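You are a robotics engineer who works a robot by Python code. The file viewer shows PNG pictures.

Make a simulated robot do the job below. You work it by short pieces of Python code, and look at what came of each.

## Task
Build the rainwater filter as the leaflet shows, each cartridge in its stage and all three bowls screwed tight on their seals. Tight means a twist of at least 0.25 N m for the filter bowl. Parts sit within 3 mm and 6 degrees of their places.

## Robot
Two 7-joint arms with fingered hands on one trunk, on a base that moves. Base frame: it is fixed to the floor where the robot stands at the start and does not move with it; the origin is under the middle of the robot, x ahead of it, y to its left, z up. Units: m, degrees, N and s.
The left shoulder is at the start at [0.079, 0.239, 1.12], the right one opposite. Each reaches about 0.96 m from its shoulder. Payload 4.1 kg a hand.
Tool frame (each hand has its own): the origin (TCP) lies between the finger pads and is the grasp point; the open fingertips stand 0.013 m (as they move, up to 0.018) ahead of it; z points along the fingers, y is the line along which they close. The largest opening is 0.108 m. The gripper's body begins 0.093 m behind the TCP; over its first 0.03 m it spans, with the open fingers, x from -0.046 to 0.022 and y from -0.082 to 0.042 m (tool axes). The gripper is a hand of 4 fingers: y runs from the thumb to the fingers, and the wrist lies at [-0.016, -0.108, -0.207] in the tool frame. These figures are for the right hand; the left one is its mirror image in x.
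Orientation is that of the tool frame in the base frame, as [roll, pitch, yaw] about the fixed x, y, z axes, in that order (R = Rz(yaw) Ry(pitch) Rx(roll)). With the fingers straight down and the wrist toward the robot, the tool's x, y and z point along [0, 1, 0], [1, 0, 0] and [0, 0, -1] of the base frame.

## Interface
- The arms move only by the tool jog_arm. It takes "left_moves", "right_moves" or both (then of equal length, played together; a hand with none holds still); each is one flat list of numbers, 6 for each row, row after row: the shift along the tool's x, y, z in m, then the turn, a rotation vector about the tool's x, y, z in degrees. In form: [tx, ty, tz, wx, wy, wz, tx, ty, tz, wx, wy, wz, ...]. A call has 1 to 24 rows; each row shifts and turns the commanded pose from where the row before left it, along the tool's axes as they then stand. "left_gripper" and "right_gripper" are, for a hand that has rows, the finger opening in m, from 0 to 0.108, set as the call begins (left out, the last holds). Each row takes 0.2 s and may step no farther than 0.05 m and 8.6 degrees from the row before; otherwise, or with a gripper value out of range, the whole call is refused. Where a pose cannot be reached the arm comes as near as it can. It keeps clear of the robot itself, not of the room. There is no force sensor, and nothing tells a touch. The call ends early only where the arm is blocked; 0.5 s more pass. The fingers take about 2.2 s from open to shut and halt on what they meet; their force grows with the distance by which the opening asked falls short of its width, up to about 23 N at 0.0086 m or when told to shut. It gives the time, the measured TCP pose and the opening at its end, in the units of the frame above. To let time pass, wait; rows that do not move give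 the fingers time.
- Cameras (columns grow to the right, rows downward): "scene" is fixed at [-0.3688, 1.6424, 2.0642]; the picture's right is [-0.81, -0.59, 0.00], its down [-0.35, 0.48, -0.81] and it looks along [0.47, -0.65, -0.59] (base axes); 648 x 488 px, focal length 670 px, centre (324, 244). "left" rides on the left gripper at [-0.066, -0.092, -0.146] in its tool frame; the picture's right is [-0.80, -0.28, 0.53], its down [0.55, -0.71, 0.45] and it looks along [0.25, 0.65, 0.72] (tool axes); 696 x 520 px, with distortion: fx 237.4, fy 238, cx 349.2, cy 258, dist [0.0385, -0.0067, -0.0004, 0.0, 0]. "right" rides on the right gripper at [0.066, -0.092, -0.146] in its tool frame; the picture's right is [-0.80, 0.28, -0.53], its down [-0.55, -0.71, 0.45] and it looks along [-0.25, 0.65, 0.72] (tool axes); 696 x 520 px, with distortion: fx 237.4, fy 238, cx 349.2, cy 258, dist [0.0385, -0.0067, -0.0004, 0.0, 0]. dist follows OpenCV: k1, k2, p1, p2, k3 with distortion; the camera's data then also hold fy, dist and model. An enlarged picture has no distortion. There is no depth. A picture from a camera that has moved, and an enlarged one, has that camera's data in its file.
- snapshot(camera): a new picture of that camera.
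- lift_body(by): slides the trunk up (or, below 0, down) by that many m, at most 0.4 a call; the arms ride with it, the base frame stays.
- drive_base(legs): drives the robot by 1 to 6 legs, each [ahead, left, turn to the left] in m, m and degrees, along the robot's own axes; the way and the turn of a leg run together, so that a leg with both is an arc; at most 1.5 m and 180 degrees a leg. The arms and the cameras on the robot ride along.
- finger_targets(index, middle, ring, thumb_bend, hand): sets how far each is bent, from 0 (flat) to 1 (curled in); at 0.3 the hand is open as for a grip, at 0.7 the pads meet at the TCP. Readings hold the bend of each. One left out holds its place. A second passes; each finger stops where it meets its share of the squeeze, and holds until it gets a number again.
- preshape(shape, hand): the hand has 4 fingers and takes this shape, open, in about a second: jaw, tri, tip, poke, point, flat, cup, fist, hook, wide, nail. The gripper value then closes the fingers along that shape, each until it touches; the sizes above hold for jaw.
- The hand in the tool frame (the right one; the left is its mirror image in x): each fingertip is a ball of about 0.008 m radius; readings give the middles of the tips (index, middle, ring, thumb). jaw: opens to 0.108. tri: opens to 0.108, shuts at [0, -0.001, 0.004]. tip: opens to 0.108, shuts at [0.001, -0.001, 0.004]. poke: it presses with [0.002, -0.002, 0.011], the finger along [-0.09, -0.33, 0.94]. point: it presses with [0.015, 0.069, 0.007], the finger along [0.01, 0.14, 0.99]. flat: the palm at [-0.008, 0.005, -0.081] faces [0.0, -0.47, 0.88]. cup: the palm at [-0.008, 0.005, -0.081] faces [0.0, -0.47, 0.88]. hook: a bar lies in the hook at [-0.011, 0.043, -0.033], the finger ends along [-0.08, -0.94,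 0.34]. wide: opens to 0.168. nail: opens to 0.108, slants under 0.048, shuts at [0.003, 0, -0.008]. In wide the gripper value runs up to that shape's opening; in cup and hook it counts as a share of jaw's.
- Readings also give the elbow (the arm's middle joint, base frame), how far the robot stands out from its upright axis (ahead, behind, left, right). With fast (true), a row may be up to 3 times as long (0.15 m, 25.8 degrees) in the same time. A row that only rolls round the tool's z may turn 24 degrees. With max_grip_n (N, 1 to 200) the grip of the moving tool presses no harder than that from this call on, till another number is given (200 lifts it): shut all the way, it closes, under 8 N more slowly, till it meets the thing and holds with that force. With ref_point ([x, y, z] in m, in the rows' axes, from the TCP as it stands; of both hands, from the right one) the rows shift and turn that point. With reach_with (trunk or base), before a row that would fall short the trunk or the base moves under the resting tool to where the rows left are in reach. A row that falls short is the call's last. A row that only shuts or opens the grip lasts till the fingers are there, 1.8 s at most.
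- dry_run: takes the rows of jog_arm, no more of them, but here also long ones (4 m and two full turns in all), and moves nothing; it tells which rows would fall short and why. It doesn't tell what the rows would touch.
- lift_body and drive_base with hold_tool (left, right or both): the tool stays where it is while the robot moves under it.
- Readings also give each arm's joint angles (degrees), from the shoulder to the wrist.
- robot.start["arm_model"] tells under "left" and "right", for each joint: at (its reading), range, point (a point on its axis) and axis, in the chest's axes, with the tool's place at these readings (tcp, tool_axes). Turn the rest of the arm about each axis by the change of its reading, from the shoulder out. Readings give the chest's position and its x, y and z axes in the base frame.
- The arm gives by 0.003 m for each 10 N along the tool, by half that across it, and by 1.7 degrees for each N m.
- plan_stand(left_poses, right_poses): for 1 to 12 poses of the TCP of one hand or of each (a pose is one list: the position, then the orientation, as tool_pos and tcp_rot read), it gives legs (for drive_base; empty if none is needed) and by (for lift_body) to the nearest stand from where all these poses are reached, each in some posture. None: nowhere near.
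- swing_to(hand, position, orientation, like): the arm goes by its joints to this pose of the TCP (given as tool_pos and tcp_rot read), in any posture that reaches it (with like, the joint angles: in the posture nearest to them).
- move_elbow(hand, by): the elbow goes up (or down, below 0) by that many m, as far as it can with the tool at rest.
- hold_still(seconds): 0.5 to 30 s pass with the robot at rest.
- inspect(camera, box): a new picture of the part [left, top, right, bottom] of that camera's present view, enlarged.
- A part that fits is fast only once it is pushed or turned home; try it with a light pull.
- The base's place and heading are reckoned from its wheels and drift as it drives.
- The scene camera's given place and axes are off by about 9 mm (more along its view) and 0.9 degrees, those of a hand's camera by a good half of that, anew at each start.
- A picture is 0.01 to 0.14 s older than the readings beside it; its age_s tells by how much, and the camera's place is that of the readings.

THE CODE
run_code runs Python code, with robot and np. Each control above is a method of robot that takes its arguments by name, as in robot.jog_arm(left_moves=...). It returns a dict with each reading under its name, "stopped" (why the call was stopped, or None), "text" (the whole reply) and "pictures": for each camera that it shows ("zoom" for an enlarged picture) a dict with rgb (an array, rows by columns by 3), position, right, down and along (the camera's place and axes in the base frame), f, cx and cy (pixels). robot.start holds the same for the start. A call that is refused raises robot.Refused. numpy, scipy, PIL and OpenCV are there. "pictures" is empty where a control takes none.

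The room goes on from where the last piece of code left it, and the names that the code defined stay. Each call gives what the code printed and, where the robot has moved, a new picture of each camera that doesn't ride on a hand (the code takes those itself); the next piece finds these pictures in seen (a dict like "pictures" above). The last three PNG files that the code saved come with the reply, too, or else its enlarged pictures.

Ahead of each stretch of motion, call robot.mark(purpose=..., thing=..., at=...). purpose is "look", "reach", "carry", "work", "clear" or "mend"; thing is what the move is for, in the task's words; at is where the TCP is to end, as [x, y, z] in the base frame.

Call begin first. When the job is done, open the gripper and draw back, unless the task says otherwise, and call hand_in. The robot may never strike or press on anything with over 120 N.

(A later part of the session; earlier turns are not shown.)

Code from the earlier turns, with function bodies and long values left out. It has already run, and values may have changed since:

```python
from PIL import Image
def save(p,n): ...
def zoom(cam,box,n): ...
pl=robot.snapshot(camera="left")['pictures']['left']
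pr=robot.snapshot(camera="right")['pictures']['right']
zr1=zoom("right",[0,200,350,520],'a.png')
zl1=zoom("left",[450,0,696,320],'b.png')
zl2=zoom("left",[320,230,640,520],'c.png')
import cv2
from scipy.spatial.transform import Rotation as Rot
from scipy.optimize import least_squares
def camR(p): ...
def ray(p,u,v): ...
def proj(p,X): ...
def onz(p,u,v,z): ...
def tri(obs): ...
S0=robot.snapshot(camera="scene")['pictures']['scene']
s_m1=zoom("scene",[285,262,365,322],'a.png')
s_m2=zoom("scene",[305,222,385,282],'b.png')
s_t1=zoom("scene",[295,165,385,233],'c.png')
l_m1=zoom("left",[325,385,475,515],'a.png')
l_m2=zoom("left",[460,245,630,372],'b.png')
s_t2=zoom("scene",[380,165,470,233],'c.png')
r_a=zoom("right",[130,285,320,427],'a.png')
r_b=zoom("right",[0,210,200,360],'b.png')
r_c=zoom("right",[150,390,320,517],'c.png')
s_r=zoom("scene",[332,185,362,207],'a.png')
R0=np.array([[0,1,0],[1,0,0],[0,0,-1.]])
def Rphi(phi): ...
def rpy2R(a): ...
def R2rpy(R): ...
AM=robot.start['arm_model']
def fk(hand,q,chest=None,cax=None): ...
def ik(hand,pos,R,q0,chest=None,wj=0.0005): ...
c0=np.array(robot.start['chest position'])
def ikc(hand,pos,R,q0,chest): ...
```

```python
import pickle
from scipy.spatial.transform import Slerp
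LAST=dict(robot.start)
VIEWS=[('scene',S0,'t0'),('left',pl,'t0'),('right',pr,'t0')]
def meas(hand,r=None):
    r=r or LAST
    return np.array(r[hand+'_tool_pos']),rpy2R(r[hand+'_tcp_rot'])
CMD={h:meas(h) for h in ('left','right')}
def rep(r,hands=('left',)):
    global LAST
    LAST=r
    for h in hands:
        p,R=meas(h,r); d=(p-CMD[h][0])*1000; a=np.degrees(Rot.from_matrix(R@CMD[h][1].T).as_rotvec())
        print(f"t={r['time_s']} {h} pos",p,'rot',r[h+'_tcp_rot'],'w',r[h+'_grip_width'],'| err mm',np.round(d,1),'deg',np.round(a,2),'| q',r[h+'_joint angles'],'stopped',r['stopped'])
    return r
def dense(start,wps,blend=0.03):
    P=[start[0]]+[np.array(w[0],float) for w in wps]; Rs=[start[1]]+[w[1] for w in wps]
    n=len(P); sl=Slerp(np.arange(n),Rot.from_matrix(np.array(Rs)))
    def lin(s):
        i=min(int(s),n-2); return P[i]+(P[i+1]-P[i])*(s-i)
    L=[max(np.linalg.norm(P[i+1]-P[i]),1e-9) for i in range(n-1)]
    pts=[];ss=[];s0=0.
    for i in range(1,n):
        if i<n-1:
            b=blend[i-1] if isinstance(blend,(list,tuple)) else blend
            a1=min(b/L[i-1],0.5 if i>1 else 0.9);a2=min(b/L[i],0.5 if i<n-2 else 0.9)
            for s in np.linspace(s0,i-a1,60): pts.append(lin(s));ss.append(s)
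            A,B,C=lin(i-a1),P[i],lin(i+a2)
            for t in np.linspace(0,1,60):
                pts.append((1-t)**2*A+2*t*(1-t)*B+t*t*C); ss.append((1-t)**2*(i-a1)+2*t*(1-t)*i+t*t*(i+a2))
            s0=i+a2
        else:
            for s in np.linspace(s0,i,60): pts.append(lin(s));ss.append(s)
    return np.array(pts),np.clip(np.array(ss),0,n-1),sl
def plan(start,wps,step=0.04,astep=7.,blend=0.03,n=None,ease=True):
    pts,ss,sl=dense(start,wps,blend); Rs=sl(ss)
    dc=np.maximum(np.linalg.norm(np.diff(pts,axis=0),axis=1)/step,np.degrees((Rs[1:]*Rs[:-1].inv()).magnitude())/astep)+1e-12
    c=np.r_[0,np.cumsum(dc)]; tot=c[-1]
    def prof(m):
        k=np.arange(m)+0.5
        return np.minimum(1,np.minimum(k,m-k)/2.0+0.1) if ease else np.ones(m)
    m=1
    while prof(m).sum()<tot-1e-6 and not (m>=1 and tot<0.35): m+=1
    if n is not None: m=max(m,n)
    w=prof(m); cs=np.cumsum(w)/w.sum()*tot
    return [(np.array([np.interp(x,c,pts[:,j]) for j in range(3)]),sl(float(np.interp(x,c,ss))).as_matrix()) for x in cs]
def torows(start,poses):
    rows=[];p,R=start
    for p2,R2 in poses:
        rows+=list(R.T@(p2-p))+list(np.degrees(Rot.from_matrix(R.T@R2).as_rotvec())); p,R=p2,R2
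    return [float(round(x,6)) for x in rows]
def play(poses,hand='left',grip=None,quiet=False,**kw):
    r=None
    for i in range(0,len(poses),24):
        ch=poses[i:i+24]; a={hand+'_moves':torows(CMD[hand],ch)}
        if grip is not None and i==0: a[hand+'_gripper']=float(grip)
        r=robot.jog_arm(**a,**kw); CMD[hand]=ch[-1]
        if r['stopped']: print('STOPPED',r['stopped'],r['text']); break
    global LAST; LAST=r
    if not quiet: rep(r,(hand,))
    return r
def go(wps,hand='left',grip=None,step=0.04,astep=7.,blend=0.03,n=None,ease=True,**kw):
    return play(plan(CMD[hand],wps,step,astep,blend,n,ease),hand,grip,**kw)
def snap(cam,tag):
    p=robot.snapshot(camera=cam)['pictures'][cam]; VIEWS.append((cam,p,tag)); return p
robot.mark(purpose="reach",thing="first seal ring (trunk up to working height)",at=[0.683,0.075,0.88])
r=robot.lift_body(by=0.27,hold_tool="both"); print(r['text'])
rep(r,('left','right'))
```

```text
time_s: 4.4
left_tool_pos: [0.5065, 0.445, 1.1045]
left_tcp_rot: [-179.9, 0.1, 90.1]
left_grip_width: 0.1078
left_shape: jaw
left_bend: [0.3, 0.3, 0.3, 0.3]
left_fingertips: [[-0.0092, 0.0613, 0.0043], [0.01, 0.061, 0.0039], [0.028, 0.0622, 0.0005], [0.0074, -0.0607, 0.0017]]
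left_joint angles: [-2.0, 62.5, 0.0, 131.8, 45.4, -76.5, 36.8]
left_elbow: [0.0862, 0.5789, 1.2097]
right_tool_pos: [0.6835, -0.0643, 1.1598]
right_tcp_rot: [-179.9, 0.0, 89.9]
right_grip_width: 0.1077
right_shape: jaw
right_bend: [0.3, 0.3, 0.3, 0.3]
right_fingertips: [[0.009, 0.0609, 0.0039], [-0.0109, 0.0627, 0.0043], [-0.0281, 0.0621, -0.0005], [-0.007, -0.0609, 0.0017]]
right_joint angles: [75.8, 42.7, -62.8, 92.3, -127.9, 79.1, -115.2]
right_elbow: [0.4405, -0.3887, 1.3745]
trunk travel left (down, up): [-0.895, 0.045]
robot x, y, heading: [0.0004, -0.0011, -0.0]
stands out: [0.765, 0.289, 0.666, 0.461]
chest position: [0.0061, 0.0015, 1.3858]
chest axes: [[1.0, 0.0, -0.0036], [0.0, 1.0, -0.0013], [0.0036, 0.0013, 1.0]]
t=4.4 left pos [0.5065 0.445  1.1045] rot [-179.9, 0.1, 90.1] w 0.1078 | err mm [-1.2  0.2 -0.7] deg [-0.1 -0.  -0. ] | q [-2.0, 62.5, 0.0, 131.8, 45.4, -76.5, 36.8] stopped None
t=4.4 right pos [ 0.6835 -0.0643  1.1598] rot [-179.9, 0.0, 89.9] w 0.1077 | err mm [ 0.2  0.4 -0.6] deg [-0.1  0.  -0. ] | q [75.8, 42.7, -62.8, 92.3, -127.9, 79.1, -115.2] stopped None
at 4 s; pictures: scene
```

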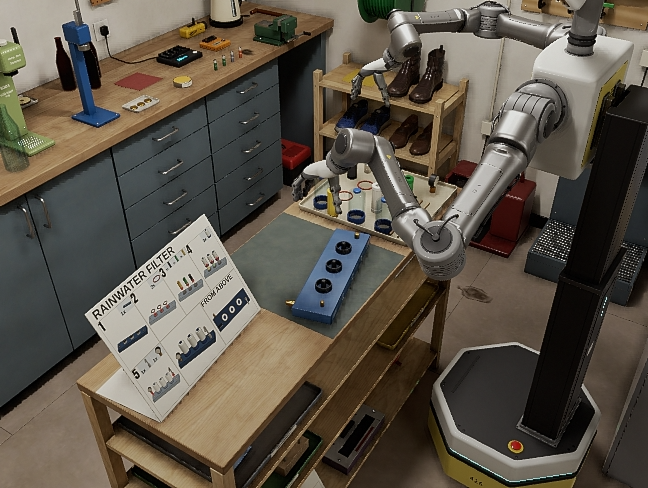

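```python
S1=seen['scene']; VIEWS.append(('scene',S1,'t1'))
s_t3=zoom("scene",[335,165,415,240],'a.png')
CMD={h:meas(h) for h in ('left','right')}
wl=[((0.60,0.25,1.09),Rphi(-12))]; wr=[((0.60,-0.40,1.10),Rphi(65))]
A=plan(CMD['left'],wl);B=plan(CMD['right'],wr); n=max(len(A),len(B)); A=plan(CMD['left'],wl,n=n);B=plan(CMD['right'],wr,n=n)
d=robot.dry_run(left_moves=torows(CMD['left'],A),right_moves=torows(CMD['right'],B)); print(n,d['text'])
```

```text
11 right hand would fall short: row 6, 7, 8, 9, 10, 11 (row 6: joint 7 at its end (1 is at the shoulder); short by 0.013 m and 2.0 degrees; another posture of the arm reaches the last pose; with reach_with the robot looks for a place from which the rows are in reach)
left fingertips at the last pose, as now bent (base frame): [[0.657, 0.227, 1.088], [0.662, 0.245, 1.088], [0.666, 0.263, 1.092], [0.541, 0.268, 1.09]]
right fingertips at the last pose, as now bent (base frame): [[0.616, -0.343, 1.097], [0.634, -0.35, 1.097], [0.65, -0.357, 1.101], [0.58, -0.46, 1.099]]
at 4 s; pictures: scene, a.png
```

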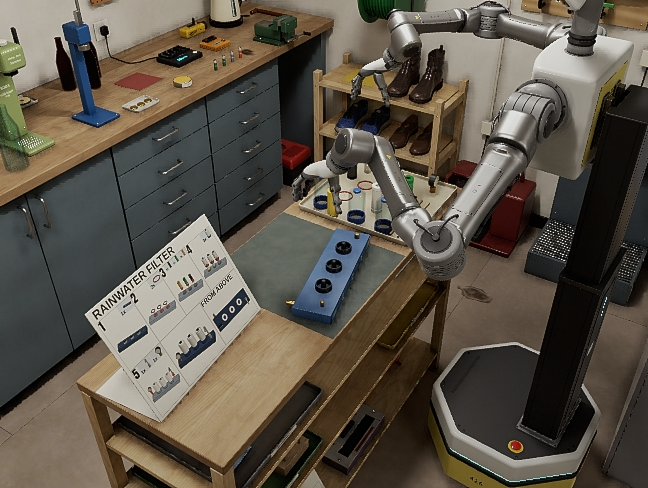

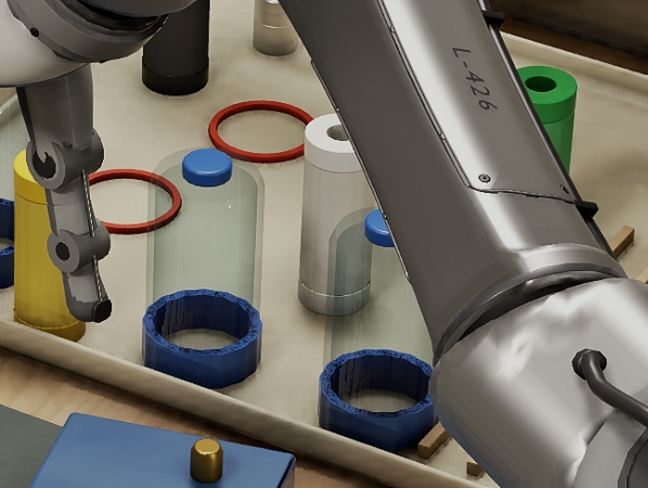

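```python
for P,phi in [((0.60,-0.40,1.10),25),((0.70,-0.38,1.12),35),((0.72,-0.36,1.12),45),((0.74,-0.36,1.15),55),((0.55,-0.38,1.12),15),((0.65,-0.38,1.12),30)]:
    B=plan(CMD['right'],[(P,Rphi(phi))]); d=robot.dry_run(right_moves=torows(CMD['right'],B)); print(P,phi,d['text'].split('\n')[0])
    Rt=Rphi(phi); cam=dict(pr); Rc=Rt@rpy2R(robot.start['right_tcp_rot']).T@camR(pr)
    cam.update(position=np.array(P)+Rt@np.array([0.066,-0.092,-0.146]),right=Rc[:,0],down=Rc[:,1],along=Rc[:,2])
    print(np.round(proj(cam,np.array([[0.683,0.075,0.87],[0.573,-0.089,0.87],[0.47,0.44,0.92]]))).tolist())
```

```text
(0.6, -0.4, 1.1) 25 right hand would fall short: row 10, 11 (row 10: joint 7 at its end (1 is at the shoulder); short by 0.029 m and 2.0 degrees; another posture of the arm reaches the last pose; with reach_with the robot looks for a place from which the rows are in reach)
[[143.0, 100.0], [116.0, 188.0], [-66.0, -50.0]]
(0.7, -0.38, 1.12) 35 right hand would fall short: row 7, 8, 9, 10 (row 7: joint 7 at its end (1 is at the shoulder); short by 0.011 m and 2.0 degrees; another posture of the arm reaches the last pose; with reach_with the robot looks for a place from which the rows are in reach)
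[[137.0, 121.0], [72.0, 206.0], [-120.0, -107.0]]
(0.72, -0.36, 1.12) 45 right hand would fall short: row 6, 7, 8, 9, 10 (row 6: joint 7 at its end (1 is at the shoulder); short by 0.004 m and 1.0 degrees; another posture of the arm reaches the last pose; with reach_with the robot looks for a place from which the rows are in reach)
[[181.0, 134.0], [104.0, 203.0], [-21.0, -95.0]]
(0.74, -0.36, 1.15) 55 right hand would fall short: row 6, 7, 8, 9, 10 (row 6: joint 7 at its end (1 is at the shoulder); short by 0.03 m and 5.0 degrees; another posture of the arm reaches the last pose; with reach_with the robot looks for a place from which the rows are in reach)
[[213.0, 151.0], [133.0, 203.0], [89.0, -36.0]]
(0.55, -0.38, 1.12) 15 every row is in reach
[[123.0, 112.0], [126.0, 208.0], [377.0, 273.0]]
(0.65, -0.38, 1.12) 30 right hand would fall short: row 8, 9, 10 (row 8: joint 7 at its end (1 is at the shoulder); short by 0.02 m and 2.0 degrees; another posture of the arm reaches the last pose; with reach_with the robot looks for a place from which the rows are in reach)
[[145.0, 122.0], [102.0, 209.0], [-124.0, -93.0]]
at 4 s; pictures: scene
```

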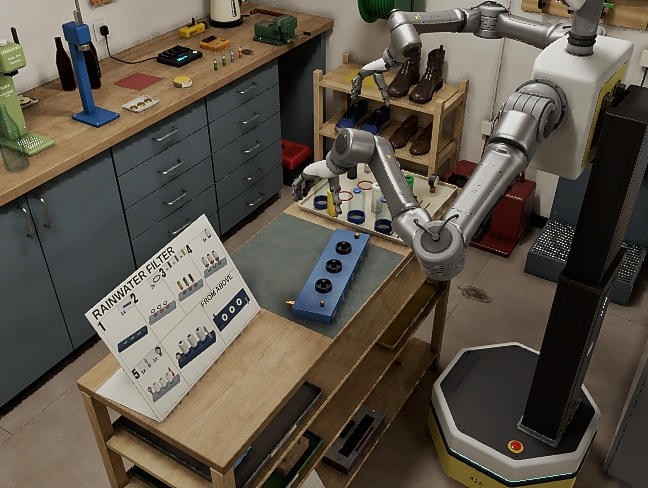

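```python
Rrc=rpy2R(robot.start['right_tcp_rot']).T@camR(pr)
for P in [(0.55,-0.38,1.10),(0.62,-0.38,1.10)]:
  for phi in (0,15,30):
    for roll in (25,40):
      Rt=Rot.from_euler('x',roll,degrees=True).as_matrix()@Rphi(phi)
      B=plan(CMD['right'],[(P,Rt)]); d=robot.dry_run(right_moves=torows(CMD['right'],B))
      cam=dict(pr); cam['dist']=None; Rc=Rt@Rrc
      cam.update(position=np.array(P)+Rt@np.array([0.066,-0.092,-0.146]),right=Rc[:,0],down=Rc[:,1],along=Rc[:,2])
      print(P,phi,roll,d['text'].split('\n')[0][:90],np.round(cam['position'],2),np.round(proj(cam,np.array([[0.683,0.075,0.87],[0.573,-0.089,0.87],[0.47,0.44,0.92]]))).tolist())
```

```text
(0.55, -0.38, 1.1) 0 25 every row is in reach [ 0.46 -0.38  1.26] [[136.0, 232.0], [166.0, 305.0], [-249.0, 224.0]]
(0.55, -0.38, 1.1) 0 40 every row is in reach [ 0.46 -0.42  1.25] [[190.0, 276.0], [215.0, 335.0], [-41.0, 312.0]]
(0.55, -0.38, 1.1) 15 25 every row is in reach [ 0.44 -0.41  1.25] [[186.0, 222.0], [191.0, 288.0], [-66.0, 167.0]]
(0.55, -0.38, 1.1) 15 40 every row is in reach [ 0.44 -0.44  1.24] [[219.0, 271.0], [226.0, 328.0], [34.0, 262.0]]
(0.55, -0.38, 1.1) 30 25 every row is in reach [ 0.44 -0.43  1.24] [[229.0, 222.0], [216.0, 279.0], [59.0, 147.0]]
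(0.55, -0.38, 1.1) 30 40 every row is in reach [ 0.44 -0.47  1.22] [[246.0, 271.0], [237.0, 324.0], [102.0, 235.0]]
(0.62, -0.38, 1.1) 0 25 every row is in reach [ 0.53 -0.38  1.26] [[103.0, 257.0], [128.0, 345.0], [-362.0, 260.0]]
(0.62, -0.38, 1.1) 0 40 every row is in reach [ 0.53 -0.42  1.25] [[166.0, 301.0], [188.0, 374.0], [-93.0, 344.0]]
(0.62, -0.38, 1.1) 15 25 every row is in reach [ 0.51 -0.41  1.25] [[154.0, 237.0], [149.0, 316.0], [-138.0, 178.0]]
(0.62, -0.38, 1.1) 15 40 every row is in reach [ 0.51 -0.44  1.24] [[193.0, 288.0], [191.0, 359.0], [-11.0, 280.0]]
(0.62, -0.38, 1.1) 30 25 every row is in reach [ 0.51 -0.43  1.24] [[199.0, 229.0], [174.0, 295.0], [12.0, 148.0]]
(0.62, -0.38, 1.1) 30 40 every row is in reach [ 0.51 -0.47  1.22] [[219.0, 282.0], [198.0, 345.0], [65.0, 242.0]]
at 4 s; pictures: scene
```

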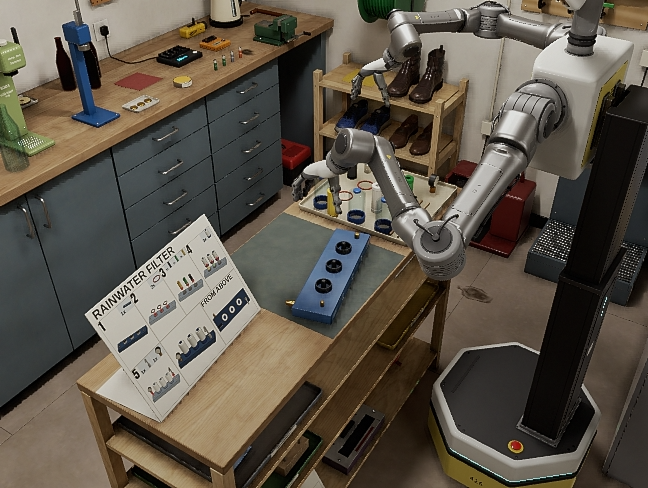

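```python
Rpark=Rot.from_euler('x',40,degrees=True).as_matrix()@Rphi(30)
wl=[((0.59,0.26,1.09),Rphi(-12))]; wr=[((0.57,-0.35,1.06),Rpark)]
A=plan(CMD['left'],wl);B=plan(CMD['right'],wr); n=max(len(A),len(B)); A=plan(CMD['left'],wl,n=n);B=plan(CMD['right'],wr,n=n)
d=robot.dry_run(left_moves=torows(CMD['left'],A),right_moves=torows(CMD['right'],B)); print(n,d['text'])
if d['text'].startswith('every row'):
    robot.mark(purpose="reach",thing="first seal ring (right hand makes room)",at=[0.683,0.075,0.88])
    r=robot.jog_arm(left_moves=torows(CMD['left'],A),right_moves=torows(CMD['right'],B),left_gripper=0.08)
    CMD['left']=A[-1];CMD['right']=B[-1]; rep(r,('left','right')); print(r['pictures'].keys())
    L2=snap('left','t2');R2=snap('right','t2'); save(L2,'a.png'); save(R2,'b.png')
```

```text
10 every row is in reach
left fingertips at the last pose, as now bent (base frame): [[0.647, 0.237, 1.089], [0.652, 0.255, 1.089], [0.656, 0.273, 1.093], [0.531, 0.278, 1.09]]
right fingertips at the last pose, as now bent (base frame): [[0.617, -0.32, 1.082], [0.628, -0.332, 1.072], [0.637, -0.346, 1.065], [0.52, -0.379, 1.036]]
t=8.8 left pos [0.5903 0.2602 1.0948] rot [-179.9, -0.1, 77.9] w 0.077 | err mm [0.3 0.2 4.8] deg [ 0.12  0.08 -0.1 ] | q [24.5, 47.8, -27.4, 126.8, 34.9, -84.7, 40.3] stopped None
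t=8.8 right pos [ 0.5691 -0.3501  1.059 ] rot [157.1, -33.9, 127.0] w 0.1077 | err mm [-0.9 -0.1 -1. ] deg [ 0.13 -0.05 -0.08] | q [78.3, 79.1, -119.6, 85.9, -145.1, -40.6, -95.1] stopped None
dict_keys([])
at 9 s; pictures: scene, a.png, b.png
```

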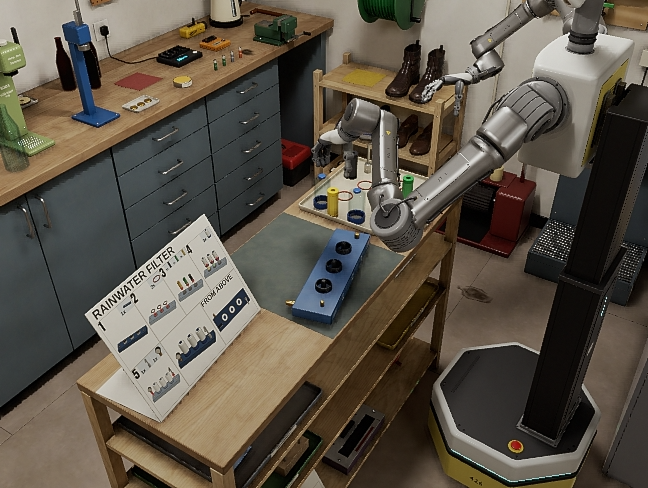

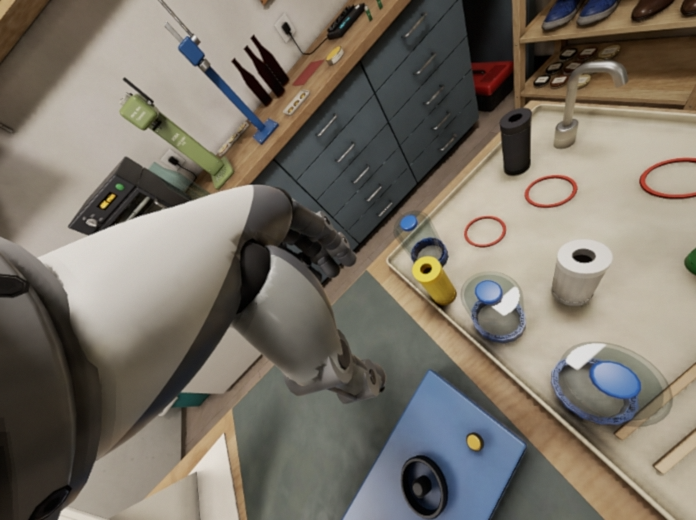

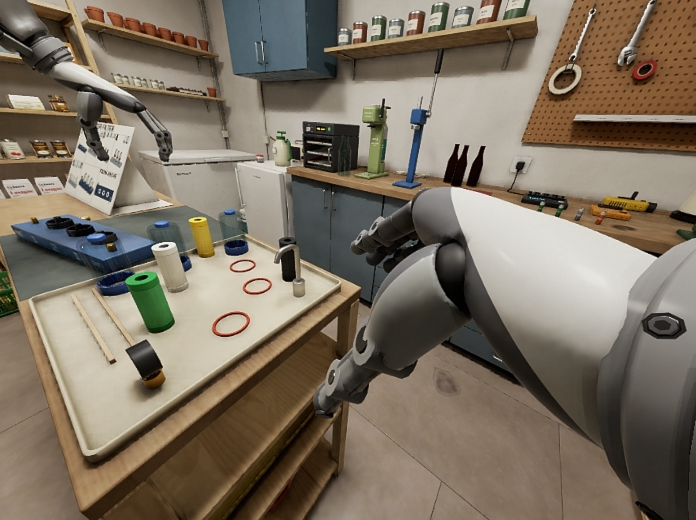

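```python
print(r['text'])
p,R=meas('left'); print(R.T@(L2['position']-p)); p0,R00=meas('left',robot.start); print(R00.T@(pl['position']-p0))
R2a=zoom("right",[10,170,200,312],'a.png'); R2b=zoom("right",[170,200,330,320],'b.png'); R2c=zoom("right",[40,100,200,220],'c.png')
```

```text
time_s: 8.8
left_tool_pos: [0.5903, 0.2602, 1.0948]
left_tcp_rot: [-179.9, -0.1, 77.9]
left_grip_width: 0.077
left_shape: jaw
left_bend: [0.41, 0.4, 0.4, 0.42]
left_fingertips: [[-0.0088, 0.0471, 0.004], [0.0096, 0.0482, 0.0048], [0.0267, 0.0478, -0.0001], [0.005, -0.0473, 0.002]]
left_joint angles: [24.5, 47.8, -27.4, 126.8, 34.9, -84.7, 40.3]
left_elbow: [0.2455, 0.4996, 1.1619]
right_tool_pos: [0.5691, -0.3501, 1.059]
right_tcp_rot: [157.1, -33.9, 127.0]
right_grip_width: 0.1077
right_shape: jaw
right_bend: [0.3, 0.3, 0.3, 0.3]
right_fingertips: [[0.009, 0.0609, 0.0039], [-0.0109, 0.0627, 0.0043], [-0.0281, 0.0621, -0.0005], [-0.007, -0.0609, 0.0017]]
right_joint angles: [78.3, 79.1, -119.6, 85.9, -145.1, -40.6, -95.1]
right_elbow: [0.2909, -0.5621, 1.4478]
left joints allow a turn about the tool's z of: [230.0, -50.0]
right joints allow a turn about the tool's z of: [60.0, -110.0]
trunk travel left (down, up): [-0.895, 0.045]
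robot x, y, heading: [0.0004, -0.0011, -0.0]
stands out: [0.669, 0.289, 0.581, 0.637]
chest position: [0.0053, -0.0007, 1.391]
chest axes: [[1.0, -0.0001, -0.0035], [0.0001, 1.0, 0.0005], [0.0035, -0.0005, 1.0]]
[-0.0673 -0.0922 -0.1438]
[-0.0652 -0.0927 -0.1454]
at 9 s; pictures: a.png, b.png, c.png
```

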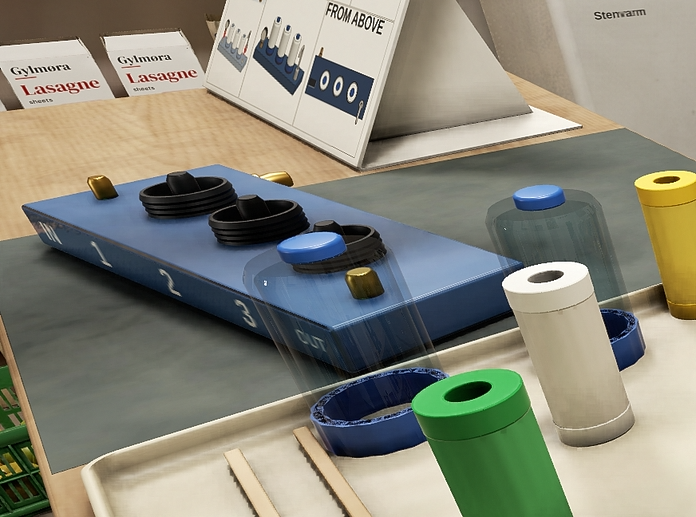

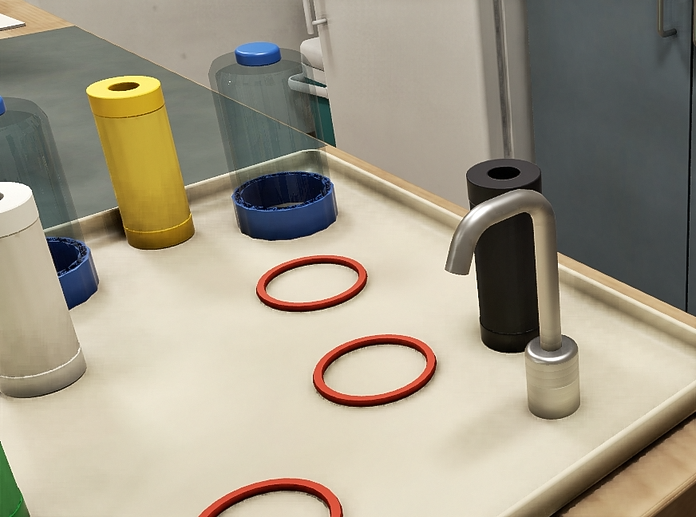

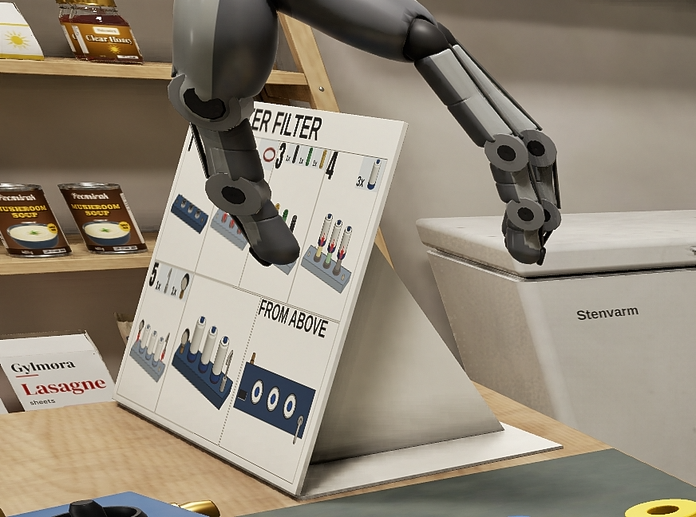

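```python
r=robot.snapshot(camera='left'); print(r['text']); print(r['pictures']['left']['position'],L2['position'])
L2a=zoom("left",[385,190,565,350],'a.png'); L2b=zoom("left",[480,50,696,230],'b.png'); L2c=zoom("left",[380,350,600,520],'c.png')
```

```text
taken
[0.4862 0.2134 1.2386] [0.4862 0.2134 1.2386]
at 9 s; pictures: a.png, b.png, c.png
```

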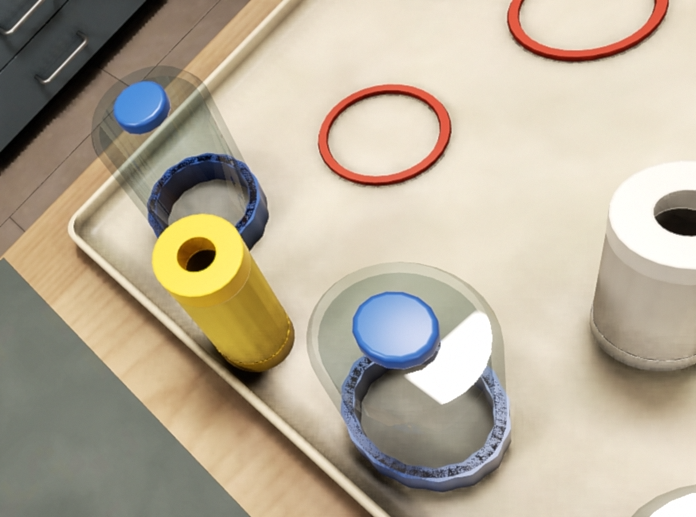

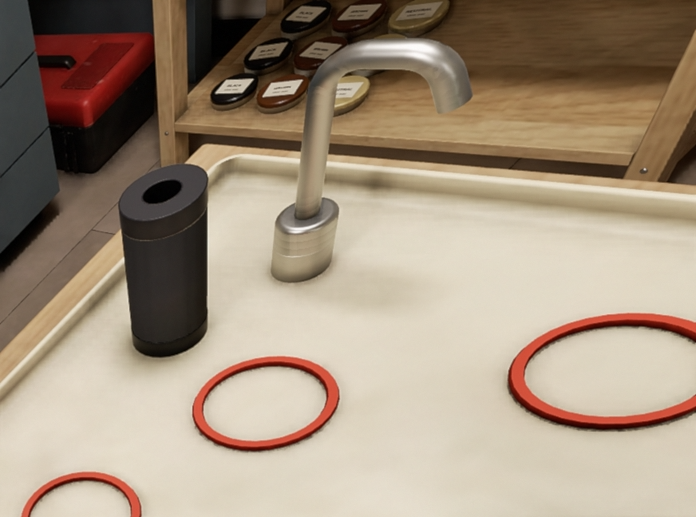

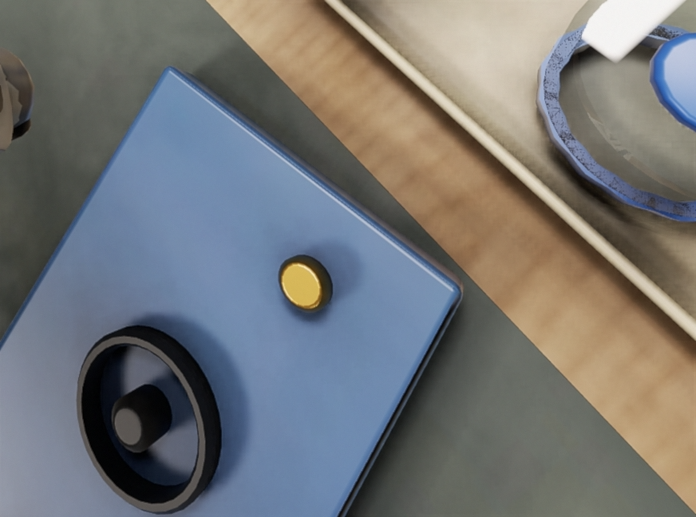

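```python
def tag(p,cam,t): p['cam']=cam;p['tag']=t; return p
for p in (S0,S1,s_m1,s_m2,s_t1,s_t2,s_t3,s_r): tag(p,'scene','s')
for p in (pl,zl1,zl2,l_m1,l_m2): tag(p,'left','L0')
for p in (pr,zr1,r_a,r_b,r_c): tag(p,'right','R0')
for p in (L2,L2a,L2b,L2c): tag(p,'left','L2')
for p in (R2,R2a,R2b,R2c): tag(p,'right','R2')
OBS=[]
def ob(p,**kw):
    for k,(u,v) in kw.items(): OBS.append((p,k,u+.5,v+.5))
ob(s_m1,gpeg=(302,319),sp1=(313,152),cBL=(57,366),cFL=(375,438))
ob(s_m2,sp3=(313,170),sp2=(234,317),tpeg=(421,95),cBR=(252,54))
ob(s_t1,bB=(446,179)); ob(s_t2,green=(204,93)); ob(s_t3,bB=(206,161),green=(540,83),cBR=(72,413),cFR=(293,455),tpeg=(206,446))
ob(l_m1,gpeg=(221,441),sp1=(332,202),cBL=(72,238)); ob(l_m2,sp3=(188,326),tpeg=(441,204),cBR=(250,27),cFR=(656,232)); ob(zl2,sp2=(298,274))
ob(zl1,bB=(571,243),yel=(439,238),bA=(414,169)); ob(zr1,yel=(47,110),bA=(189,57),white=(63,361),black=(449,185)); ob(r_a,black=(529,101)); ob(r_b,yel=(88,196),bA=(388,85))
ob(R2a,gpeg=(97,178),sp1=(177,174),sp2=(248,198),sp3=(326,224),tpeg=(360,271),cFR=(332,329),cFL=(23,205),green=(468,390),white=(545,277),yel=(668,180),bB=(537,192),bC=(310,243))
ob(R2b,yel=(124,87),black=(503,173),bA=(257,48)); ob(L2a,yel=(196,254),bA=(140,105),bB=(395,326)); ob(L2b,black=(163,191)); ob(L2c,sp3=(128,425),tpeg=(301,285),cBR=(171,68),cFR=(459,292))
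ob(L2,bC=(616,379),white=(583,256))
CAL={c:np.zeros(6) for c in ('scene','left','right')}; VD={}
def fix(p,cal=None,vd=None):
    cal=CAL if cal is None else cal; vd=VD if vd is None else vd
    d=cal[p['cam']]+vd.get(p['tag'],0); R=camR(p)
    U,_,Vt=np.linalg.svd(R); R=U@Vt
    R2_=R@Rot.from_rotvec(d[3:]).as_matrix(); q=dict(p); q.update(position=np.array(p['position'])+R@d[:3],right=R2_[:,0],down=R2_[:,1],along=R2_[:,2]); return q
PRI={'scene':np.r_[.007,.007,.012,np.radians([.6,.6,.6])],'left':np.r_[[.004]*3,np.radians([.4]*3)],'right':np.r_[[.004]*3,np.radians([.4]*3)]}
VP=np.r_[[.0007]*3,np.radians([.05]*3)]
def ba(OBS,verbose=True):
    names=sorted({k for _,k,_,_ in OBS}); names=[k for k in names if len({o[0]['tag'] for o in OBS if o[1]==k})>1]
    O=[o for o in OBS if o[1] in names]; tags=sorted({o[0]['tag'] for o in O}-{'s'}); cams=['scene','left','right']
    X0=np.array([tri([(fix(p),u,v) for p,k2,u,v in O if k2==k])[0] for k in names])
    pics={id(o[0]):o[0] for o in O}; grp={i:[o for o in O if id(o[0])==i] for i in pics}
    def unpack(x):
        cal={c:x[6*i:6*i+6]*PRI[c] for i,c in enumerate(cams)}; vd={t:x[18+6*i:24+6*i]*VP for i,t in enumerate(tags)}
        return cal,vd,X0+x[18+6*len(tags):].reshape(-1,3)*0.01
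    def res(x):
        cal,vd,X=unpack(x); out=[x[:18+6*len(tags)]]
        for i,p in pics.items():
            g=grp[i]; out.append(((proj(fix(p,cal,vd),X[[names.index(o[1]) for o in g]])-np.array([o[2:4] for o in g]))/1.2).ravel())
        P=dict(zip(names,X))
        for grp_ in (['sp1','sp2','sp3'],['yel','green','black','white'],['bA','bB','bC'],['cBL','cBR','cFL','cFR']):
            z=np.array([P[k][2] for k in grp_ if k in P]); out.append((z-z.mean())/0.0004)
        return np.concatenate(out)
    s=least_squares(res,np.zeros(18+6*len(tags)+3*len(names)),loss='soft_l1',f_scale=1.5); cal,vd,X=unpack(s.x)
    cov=np.linalg.inv(s.jac.T@s.jac); sd=np.sqrt(np.diag(cov))
    if verbose:
        for i,c in enumerate(cams): print(c,np.round(cal[c][:3]*1000,1),np.round(np.degrees(cal[c][3:]),2),'sd',np.round(sd[6*i:6*i+3]*PRI[c][:3]*1000,1),np.round(np.degrees(sd[6*i+3:6*i+6]*PRI[c][3:]),2))
        for t in tags: print(t,np.round(vd[t][:3]*1000,1),np.round(np.degrees(vd[t][3:]),2))
        for j,k in enumerate(names): print(k,X[j],np.round(sd[18+6*len(tags)+3*j:][:3]*10,1),[np.round(np.linalg.norm(proj(fix(p,cal,vd),X[j])[0]-[u,v]),1) for p,k2,u,v in O if k2==k])
    return cal,vd,dict(zip(names,X))
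CAL,VD,PT=ba(OBS)
```

```text
scene [-0.5  5.2 -3.3] [-0.17  0.13  0.13] sd [5.5 5.9 8.4] [0.17 0.15 0.2 ]
left [-3.4  0.7  2.8] [ 0.17 -0.11 -0.22] sd [2.6 2.6 2.1] [0.18 0.22 0.15]
right [1.8 1.7 0.2] [ 0.1  -0.16 -0.18] sd [2.5 2.7 2. ] [0.15 0.15 0.13]
L0 [-0.1 -0.3  0. ] [ 0.01 -0.01 -0.03]
L2 [0.  0.3 0.1] [-0.    0.01  0.02]
R0 [-0.1  0.4  0.1] [-0.02  0.01 -0.  ]
R2 [ 0.2 -0.3 -0. ] [ 0.02 -0.01  0.  ]
bA [0.7134 0.1586 0.9745] [2.5 1.8 2.3] [np.float64(1.2), np.float64(0.6), np.float64(0.2), np.float64(1.1), np.float64(0.8)]
bB [0.5752 0.1648 0.9746] [2.3 1.8 2.3] [np.float64(0.6), np.float64(1.0), np.float64(0.5), np.float64(0.8), np.float64(0.6)]
bC [0.4774 0.1578 0.9744] [2.3 2.  2.3] [np.float64(0.4), np.float64(0.5)]
black [ 0.733  -0.0466  0.9587] [2.4 1.8 2.2] [np.float64(0.4), np.float64(0.2), np.float64(0.8), np.float64(1.1)]
cBL [0.4633 0.6346 0.8925] [2.9 2.7 2.3] [np.float64(0.8), np.float64(0.7)]
cBR [0.5751 0.2747 0.8923] [2.5 2.  2.3] [np.float64(0.7), np.float64(0.6), np.float64(0.9), np.float64(2.0)]
cFL [0.3609 0.6024 0.8925] [2.8 2.7 2.3] [np.float64(0.2), np.float64(0.9)]
cFR [0.4727 0.2431 0.8924] [2.4 2.  2.3] [np.float64(0.7), np.float64(2.3), np.float64(0.3), np.float64(1.1)]
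gpeg [0.4017 0.5856 0.9095] [2.8 2.6 2.3] [np.float64(0.3), np.float64(0.4), np.float64(0.9)]
green [ 0.496  -0.0134  0.9588] [2.3 2.1 2.2] [np.float64(0.5), np.float64(0.9), np.float64(0.3)]
sp1 [0.4414 0.5247 0.9191] [2.7 2.4 2.3] [np.float64(0.4), np.float64(0.7), np.float64(1.0)]
sp2 [0.4681 0.4388 0.9191] [2.6 2.3 2.3] [np.float64(0.7), np.float64(1.1), np.float64(0.3)]
sp3 [0.4952 0.3526 0.9191] [2.5 2.1 2.3] [np.float64(1.2), np.float64(1.0), np.float64(0.5), np.float64(0.6)]
tpeg [0.4967 0.2798 0.9092] [2.4 2.  2.2] [np.float64(0.7), np.float64(0.5), np.float64(1.0), np.float64(0.6), np.float64(0.6)]
white [0.5513 0.0815 0.9585] [2.3 1.9 2.2] [np.float64(1.3), np.float64(1.9), np.float64(1.4)]
yel [0.6494 0.1883 0.9586] [2.4 1.8 2.2] [np.float64(1.5), np.float64(0.3), np.float64(0.7), np.float64(1.6), np.float64(1.0), np.float64(0.9)]
at 9 s; pictures: none, as the robot has not moved
```

```python
def toolpose(p,hand='left'):
    # tool pose at the time of a hand-camera picture, from that camera's given pose
    Rc=camR(p); U,_,Vt=np.linalg.svd(Rc); Rc=U@Vt
    R=Rc@RTC[hand].T; return np.array(p['position'])-R@PTC[hand],R
RTC={'left':rpy2R(robot.start['left_tcp_rot']).T@camR(pl),'right':Rrc}; PTC={'left':np.array([-0.066,-0.092,-0.146]),'right':np.array([0.066,-0.092,-0.146])}
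print(RTC['left'], rpy2R(LAST['left_tcp_rot']).T@camR(L2), Rrc, rpy2R(LAST['right_tcp_rot']).T@camR(R2))
for hand,pic,rr in (('left',pl,robot.start),('left',L2,LAST),('right',pr,robot.start),('right',R2,LAST)):
    p,R=meas(hand,rr); print(hand,R.T@(pic['position']-p))
from PIL import ImageDraw
def draw(p,name,pts=(),circ=(),balls=(),cal=True):
    q=fix(p) if cal else p; im=Image.fromarray(np.asarray(p['rgb']).astype(np.uint8)); d=ImageDraw.Draw(im)
    for X in pts:
        u,v=proj(q,X)[0]-.5; d.line([u-4,v,u+4,v],fill=(255,0,255)); d.line([u,v-4,u,v+4],fill=(255,0,255))
    for c in circ:
        C,rad=np.array(c[0]),c[1]; Rn=c[2] if len(c)>2 else np.eye(3); t=np.linspace(0,2*np.pi,73)
        uv=proj(q,C+rad*(np.outer(np.cos(t),Rn[:,0])+np.outer(np.sin(t),Rn[:,1])))-.5
        for a in uv: d.ellipse([a[0]-.6,a[1]-.6,a[0]+.6,a[1]+.6],fill=(0,255,255))
    for C,rad in balls:
        n=np.array(C)-q['position']; n/=np.linalg.norm(n); a=np.cross(n,[0.1,0.2,1]);a/=np.linalg.norm(a);b=np.cross(n,a); t=np.linspace(0,2*np.pi,49)
        uv=proj(q,C+rad*(np.outer(np.cos(t),a)+np.outer(np.sin(t),b)))-.5
        for a in uv: d.ellipse([a[0]-.6,a[1]-.6,a[0]+.6,a[1]+.6],fill=(0,255,0))
    im.save(name)
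def tips(r=None,hand='left'):
    r=r or LAST; p,R=meas(hand,r); return p+np.array(r[hand+'_fingertips'])@R.T
def zoomat(cam,X,w,name,t,**kw):
    base=robot.snapshot(camera=cam)['pictures'][cam]; tag(base,cam,t); u,v=proj(fix(base),X)[0]
    H,W=base['rgb'].shape[:2]; h=w*H/W; l=int(np.clip(u-w/2,0,W-w)); tp=int(np.clip(v-h/2,0,H-h))
    p=tag(robot.inspect(camera=cam,box=[l,tp,int(l+w),int(tp+h)])['pictures']['zoom'],cam,t); draw(p,name,**kw); return p
T=tips()
R2d=zoomat('right',T.mean(0)+[-0.02,0,0.01],100,'a.png','R2',balls=[(t,0.008) for t in T])
L2d=zoomat('left',T[1],116,'b.png','L2',balls=[(t,0.008) for t in T])
L2e=zoomat('left',T[3],116,'c.png','L2',balls=[(t,0.008) for t in T])
```

```text
[[-0.7978  0.5495  0.248 ]
 [-0.2839 -0.7052  0.6496]
 [ 0.5319  0.4478  0.7187]] [[-0.7982  0.548   0.2503]
 [-0.2807 -0.7061  0.6501]
 [ 0.533   0.4487  0.7174]] [[-0.7957 -0.5519 -0.2497]
 [ 0.2842 -0.7041  0.6508]
 [-0.535   0.4468  0.717 ]] [[-0.7966 -0.5508 -0.2493]
 [ 0.2854 -0.706   0.6481]
 [-0.533   0.4452  0.7196]]
left [-0.0652 -0.0927 -0.1454]
left [-0.0673 -0.0922 -0.1438]
right [ 0.0667 -0.0922 -0.1453]
right [ 0.0649 -0.0924 -0.1457]
at 9 s; pictures: a.png, b.png, c.png
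```

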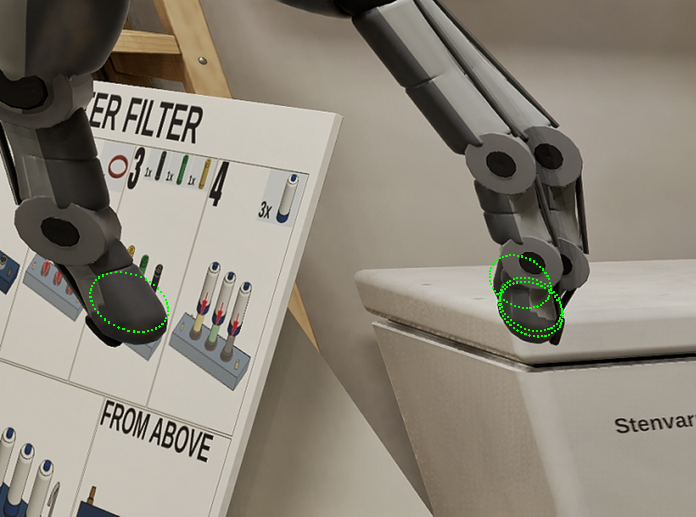

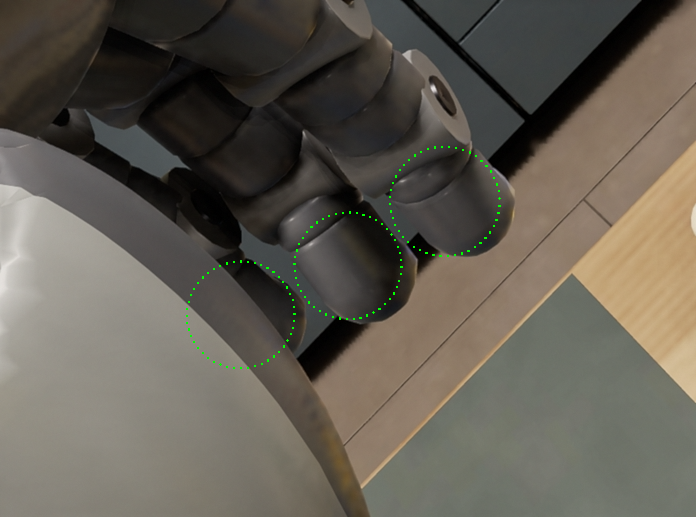

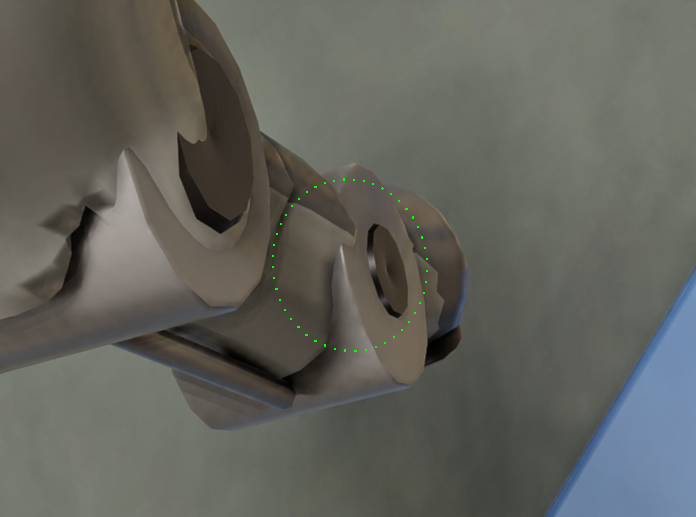

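```python
from scipy import ndimage as ndi
def rays(q,uv):
    uv=np.asarray(uv,float); f=q['f']; fy=q.get('fy',f)
    if q.get('dist') is not None:
        K=np.array([[f,0,q['cx']],[0,fy,q['cy']],[0,0,1.]]); xy=cv2.undistortPoints(uv[:,None,:],K,np.array(q['dist'],float))[:,0]
    else: xy=np.stack([(uv[:,0]-q['cx'])/f,(uv[:,1]-q['cy'])/fy],1)
    d=np.c_[xy,np.ones(len(xy))]@camR(q).T; return d/np.linalg.norm(d,axis=1)[:,None]
def redness(p):
    a=np.asarray(p['rgb']).astype(float); return (a[...,0]-a[...,1])/(a[...,0]+a[...,1]+20)
def edges_along(img,uv,nrm,half,sign=0,sig=0.8):
    # strongest gradient along normals; img 2D or 3D; uv continuous coords
    s=np.arange(-half,half+.01,0.25); P=uv[:,None,:]+s[None,:,None]*nrm[:,None,:]-.5
    H,W=img.shape[:2]; ok=(P[...,0].min(1)>1)&(P[...,0].max(1)<W-2)&(P[...,1].min(1)>1)&(P[...,1].max(1)<H-2)
    ch=[img] if img.ndim==2 else [img[...,i] for i in range(img.shape[2])]
    G=[ndi.gaussian_filter1d(ndi.map_coordinates(c.astype(float),[P[...,1],P[...,0]],order=1,mode='nearest'),sig*4,axis=1,order=1,mode='nearest') for c in ch]
    g=np.sqrt(sum(x*x for x in G)) if sign==0 else sign*sum(G)
    k=g.argmax(1); ok&=(k>0)&(k<len(s)-1)
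    return uv+s[k][:,None]*nrm,ok,g.max(1)
def cyl_sil(q,C,rad,h,Rn=None,n=72,inner=False):
    # silhouette rims of a cylinder with top centre C and height h (downwards along Rn z)
    Rn=np.eye(3) if Rn is None else Rn; t=np.linspace(0,2*np.pi,n,endpoint=False); e=np.outer(np.cos(t),Rn[:,0])+np.outer(np.sin(t),Rn[:,1])
    near=((q['position']-(C+rad*e))*e).sum(1)>0
    low=(~near) if inner else near
    return t,low
def circ_pts(C,rad,t,Rn=None):
    Rn=np.eye(3) if Rn is None else Rn
    return np.array(C)+rad*(np.outer(np.cos(t),Rn[:,0])+np.outer(np.sin(t),Rn[:,1]))
def circ_uvn(q,C,rad,t,Rn=None):
    uv=proj(q,circ_pts(C,rad,t,Rn)); tg=proj(q,circ_pts(C,rad,t+1e-3,Rn))-uv; nr=np.stack([tg[:,1],-tg[:,0]],1); nr/=np.linalg.norm(nr,axis=1)[:,None]
    out=proj(q,circ_pts(C,rad*1.01,t,Rn))-uv; nr*=np.sign((nr*out).sum(1))[:,None]; return uv,nr
def ring_obs(p,C,ro,ri,h,half,Rn=None):
    q=fix(p); img=redness(p); out=[]; zz=(np.eye(3) if Rn is None else Rn)[:,2]
    for rad,inner in ((ro,False),(ri,True)):
        t,low=cyl_sil(q,C,rad,h,Rn,inner=inner)
        for lw in (False,True):
            tt=t[low==lw]
            if len(tt)==0: continue
            uv,nr=circ_uvn(q,C-zz*h*lw,rad,tt,Rn); e,ok,g=edges_along(img,uv,nr,half,sign=1 if inner else -1); ok&=g>0.012
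            out.append((p,inner,lw,tt[ok],e[ok]))
    return out
def ring_res(o,C,ro,ri,h,Rn=None,q=None):
    p,inner,lw,tt,e=o
    if len(tt)==0: return np.zeros(0)
    zz=(np.eye(3) if Rn is None else Rn)[:,2]
    uv,nr=circ_uvn(q or fix(p),C-zz*h*lw,ri if inner else ro,tt,Rn); return ((e-uv)*nr).sum(1)
RG={'A':tri([(fix(r_a),139,124),(fix(L2a),385,134),(fix(R2b),312,281)])[0],'B':tri([(fix(r_a),333,283),(fix(L2b),266,402),(fix(R2b),375,368)])[0],'C':tri([(fix(r_c),305,260),(fix(L2b),620,368)])[0]}
print(RG)
RV={'A':[r_a,r_b,L2a,R2b,zl1],'B':[r_a,L2b,R2b,s_t3],'C':[r_c,L2b,R2b]}
x=np.r_[RG['A'],RG['B'],RG['C'],0.030,0.0255,0.003]
for half in (8,5,3):
    O={k:sum([ring_obs(p,x[3*i:3*i+3],*x[9:],half) for p in RV[k]],[]) for i,k in enumerate('ABC')}
    s=least_squares(lambda x:np.concatenate([ring_res(o,x[3*i:3*i+3],*x[9:]) for i,k in enumerate('ABC') for o in O[k]]),x,loss='soft_l1',x_scale=0.001); x=s.x
    print(np.round(x,5),np.std(s.fun),len(s.fun))
RG={k:x[3*i:3*i+3] for i,k in enumerate('ABC')}; RO,RI,RH=x[9:]
draw(R2b,'a.png',circ=[(RG[k]-[0,0,z],r_) for k in 'ABC' for z,r_ in ((0,RO),(0,RI),(RH,RO))])
```

```text
{'A': array([0.6827, 0.0732, 0.8669]), 'B': array([ 0.6623, -0.0257,  0.8667]), 'C': array([ 0.5721, -0.0916,  0.8702])}
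[ 0.6837  0.0733  0.8668  0.6632 -0.0257  0.867   0.5731 -0.0933  0.8673
  0.0289  0.0245  0.0023] 1.718714020472724 1518
[ 0.6837  0.0733  0.8669  0.6632 -0.0258  0.867   0.5731 -0.0935  0.867
  0.0289  0.0245  0.0023] 0.9334851130027376 1582
[ 0.6837  0.0733  0.867   0.6632 -0.0257  0.867   0.573  -0.0935  0.867
  0.0289  0.0245  0.0023] 0.8016661993734789 1577
at 9 s; pictures: a.png
```

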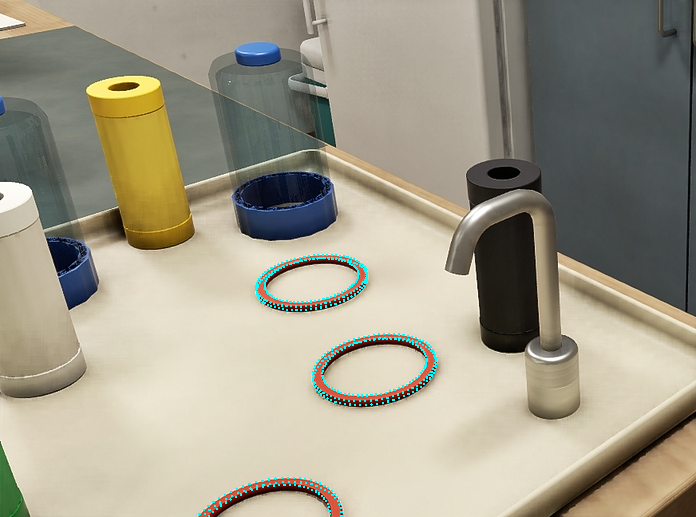

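```python
robot.mark(purpose="reach",thing="first seal ring",at=[0.6837,0.0733,0.875])
r=robot.preshape(shape="nail",hand="left"); LAST=r; print(r['left_fingertips'],r['left_grip_width'],r['left_bend'])
CMD['left']=meas('left'); CMD['left']=(CMD['left'][0],Rphi(-12))
r=go([((0.682,0.085,1.04),Rphi(-19)),((0.6837,0.0733,0.925),Rphi(-19))],grip=0.052,blend=0.05)
print(r['left_fingertips'],r['left_bend'],r['chest position'])
L3=tag(snap('left','L3'),'left','L3'); save(L3,'a.png')
T=tips()
R3a=zoomat('right',T[[0,3]].mean(0)+[0,0,-0.01],80,'b.png','R2',balls=[(t,0.008) for t in T])
L3a=zoomat('left',T[[0,3]].mean(0)+[0,0,-0.01],200,'c.png','L3',balls=[(t,0.008) for t in T],circ=[(RG['A'],RO)])
```

```text
[[-0.0008, 0.0572, 0.0044], [0.0106, -0.0038, -0.0462], [0.0272, -0.007, -0.0571], [0.0068, -0.061, 0.0023]] 0.1038 [0.32, 0.9, 0.93, 0.31]
t=12.3 left pos [0.6828 0.073  0.9221] rot [-179.8, -0.1, 70.9] w 0.0525 | err mm [-0.9 -0.3 -2.9] deg [ 0.16  0.16 -0.1 ] | q [34.5, 21.8, -47.3, 88.2, 18.2, -64.0, 37.5] stopped None
[[-0.001, 0.0329, -0.0055], [0.0097, -0.0041, -0.0505], [0.0273, -0.0071, -0.0587], [0.0014, -0.034, -0.0079]] [0.56, 0.93, 0.95, 0.3] [0.0062, -0.0012, 1.391]
at 12 s; pictures: scene, a.png, b.png, c.png
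```

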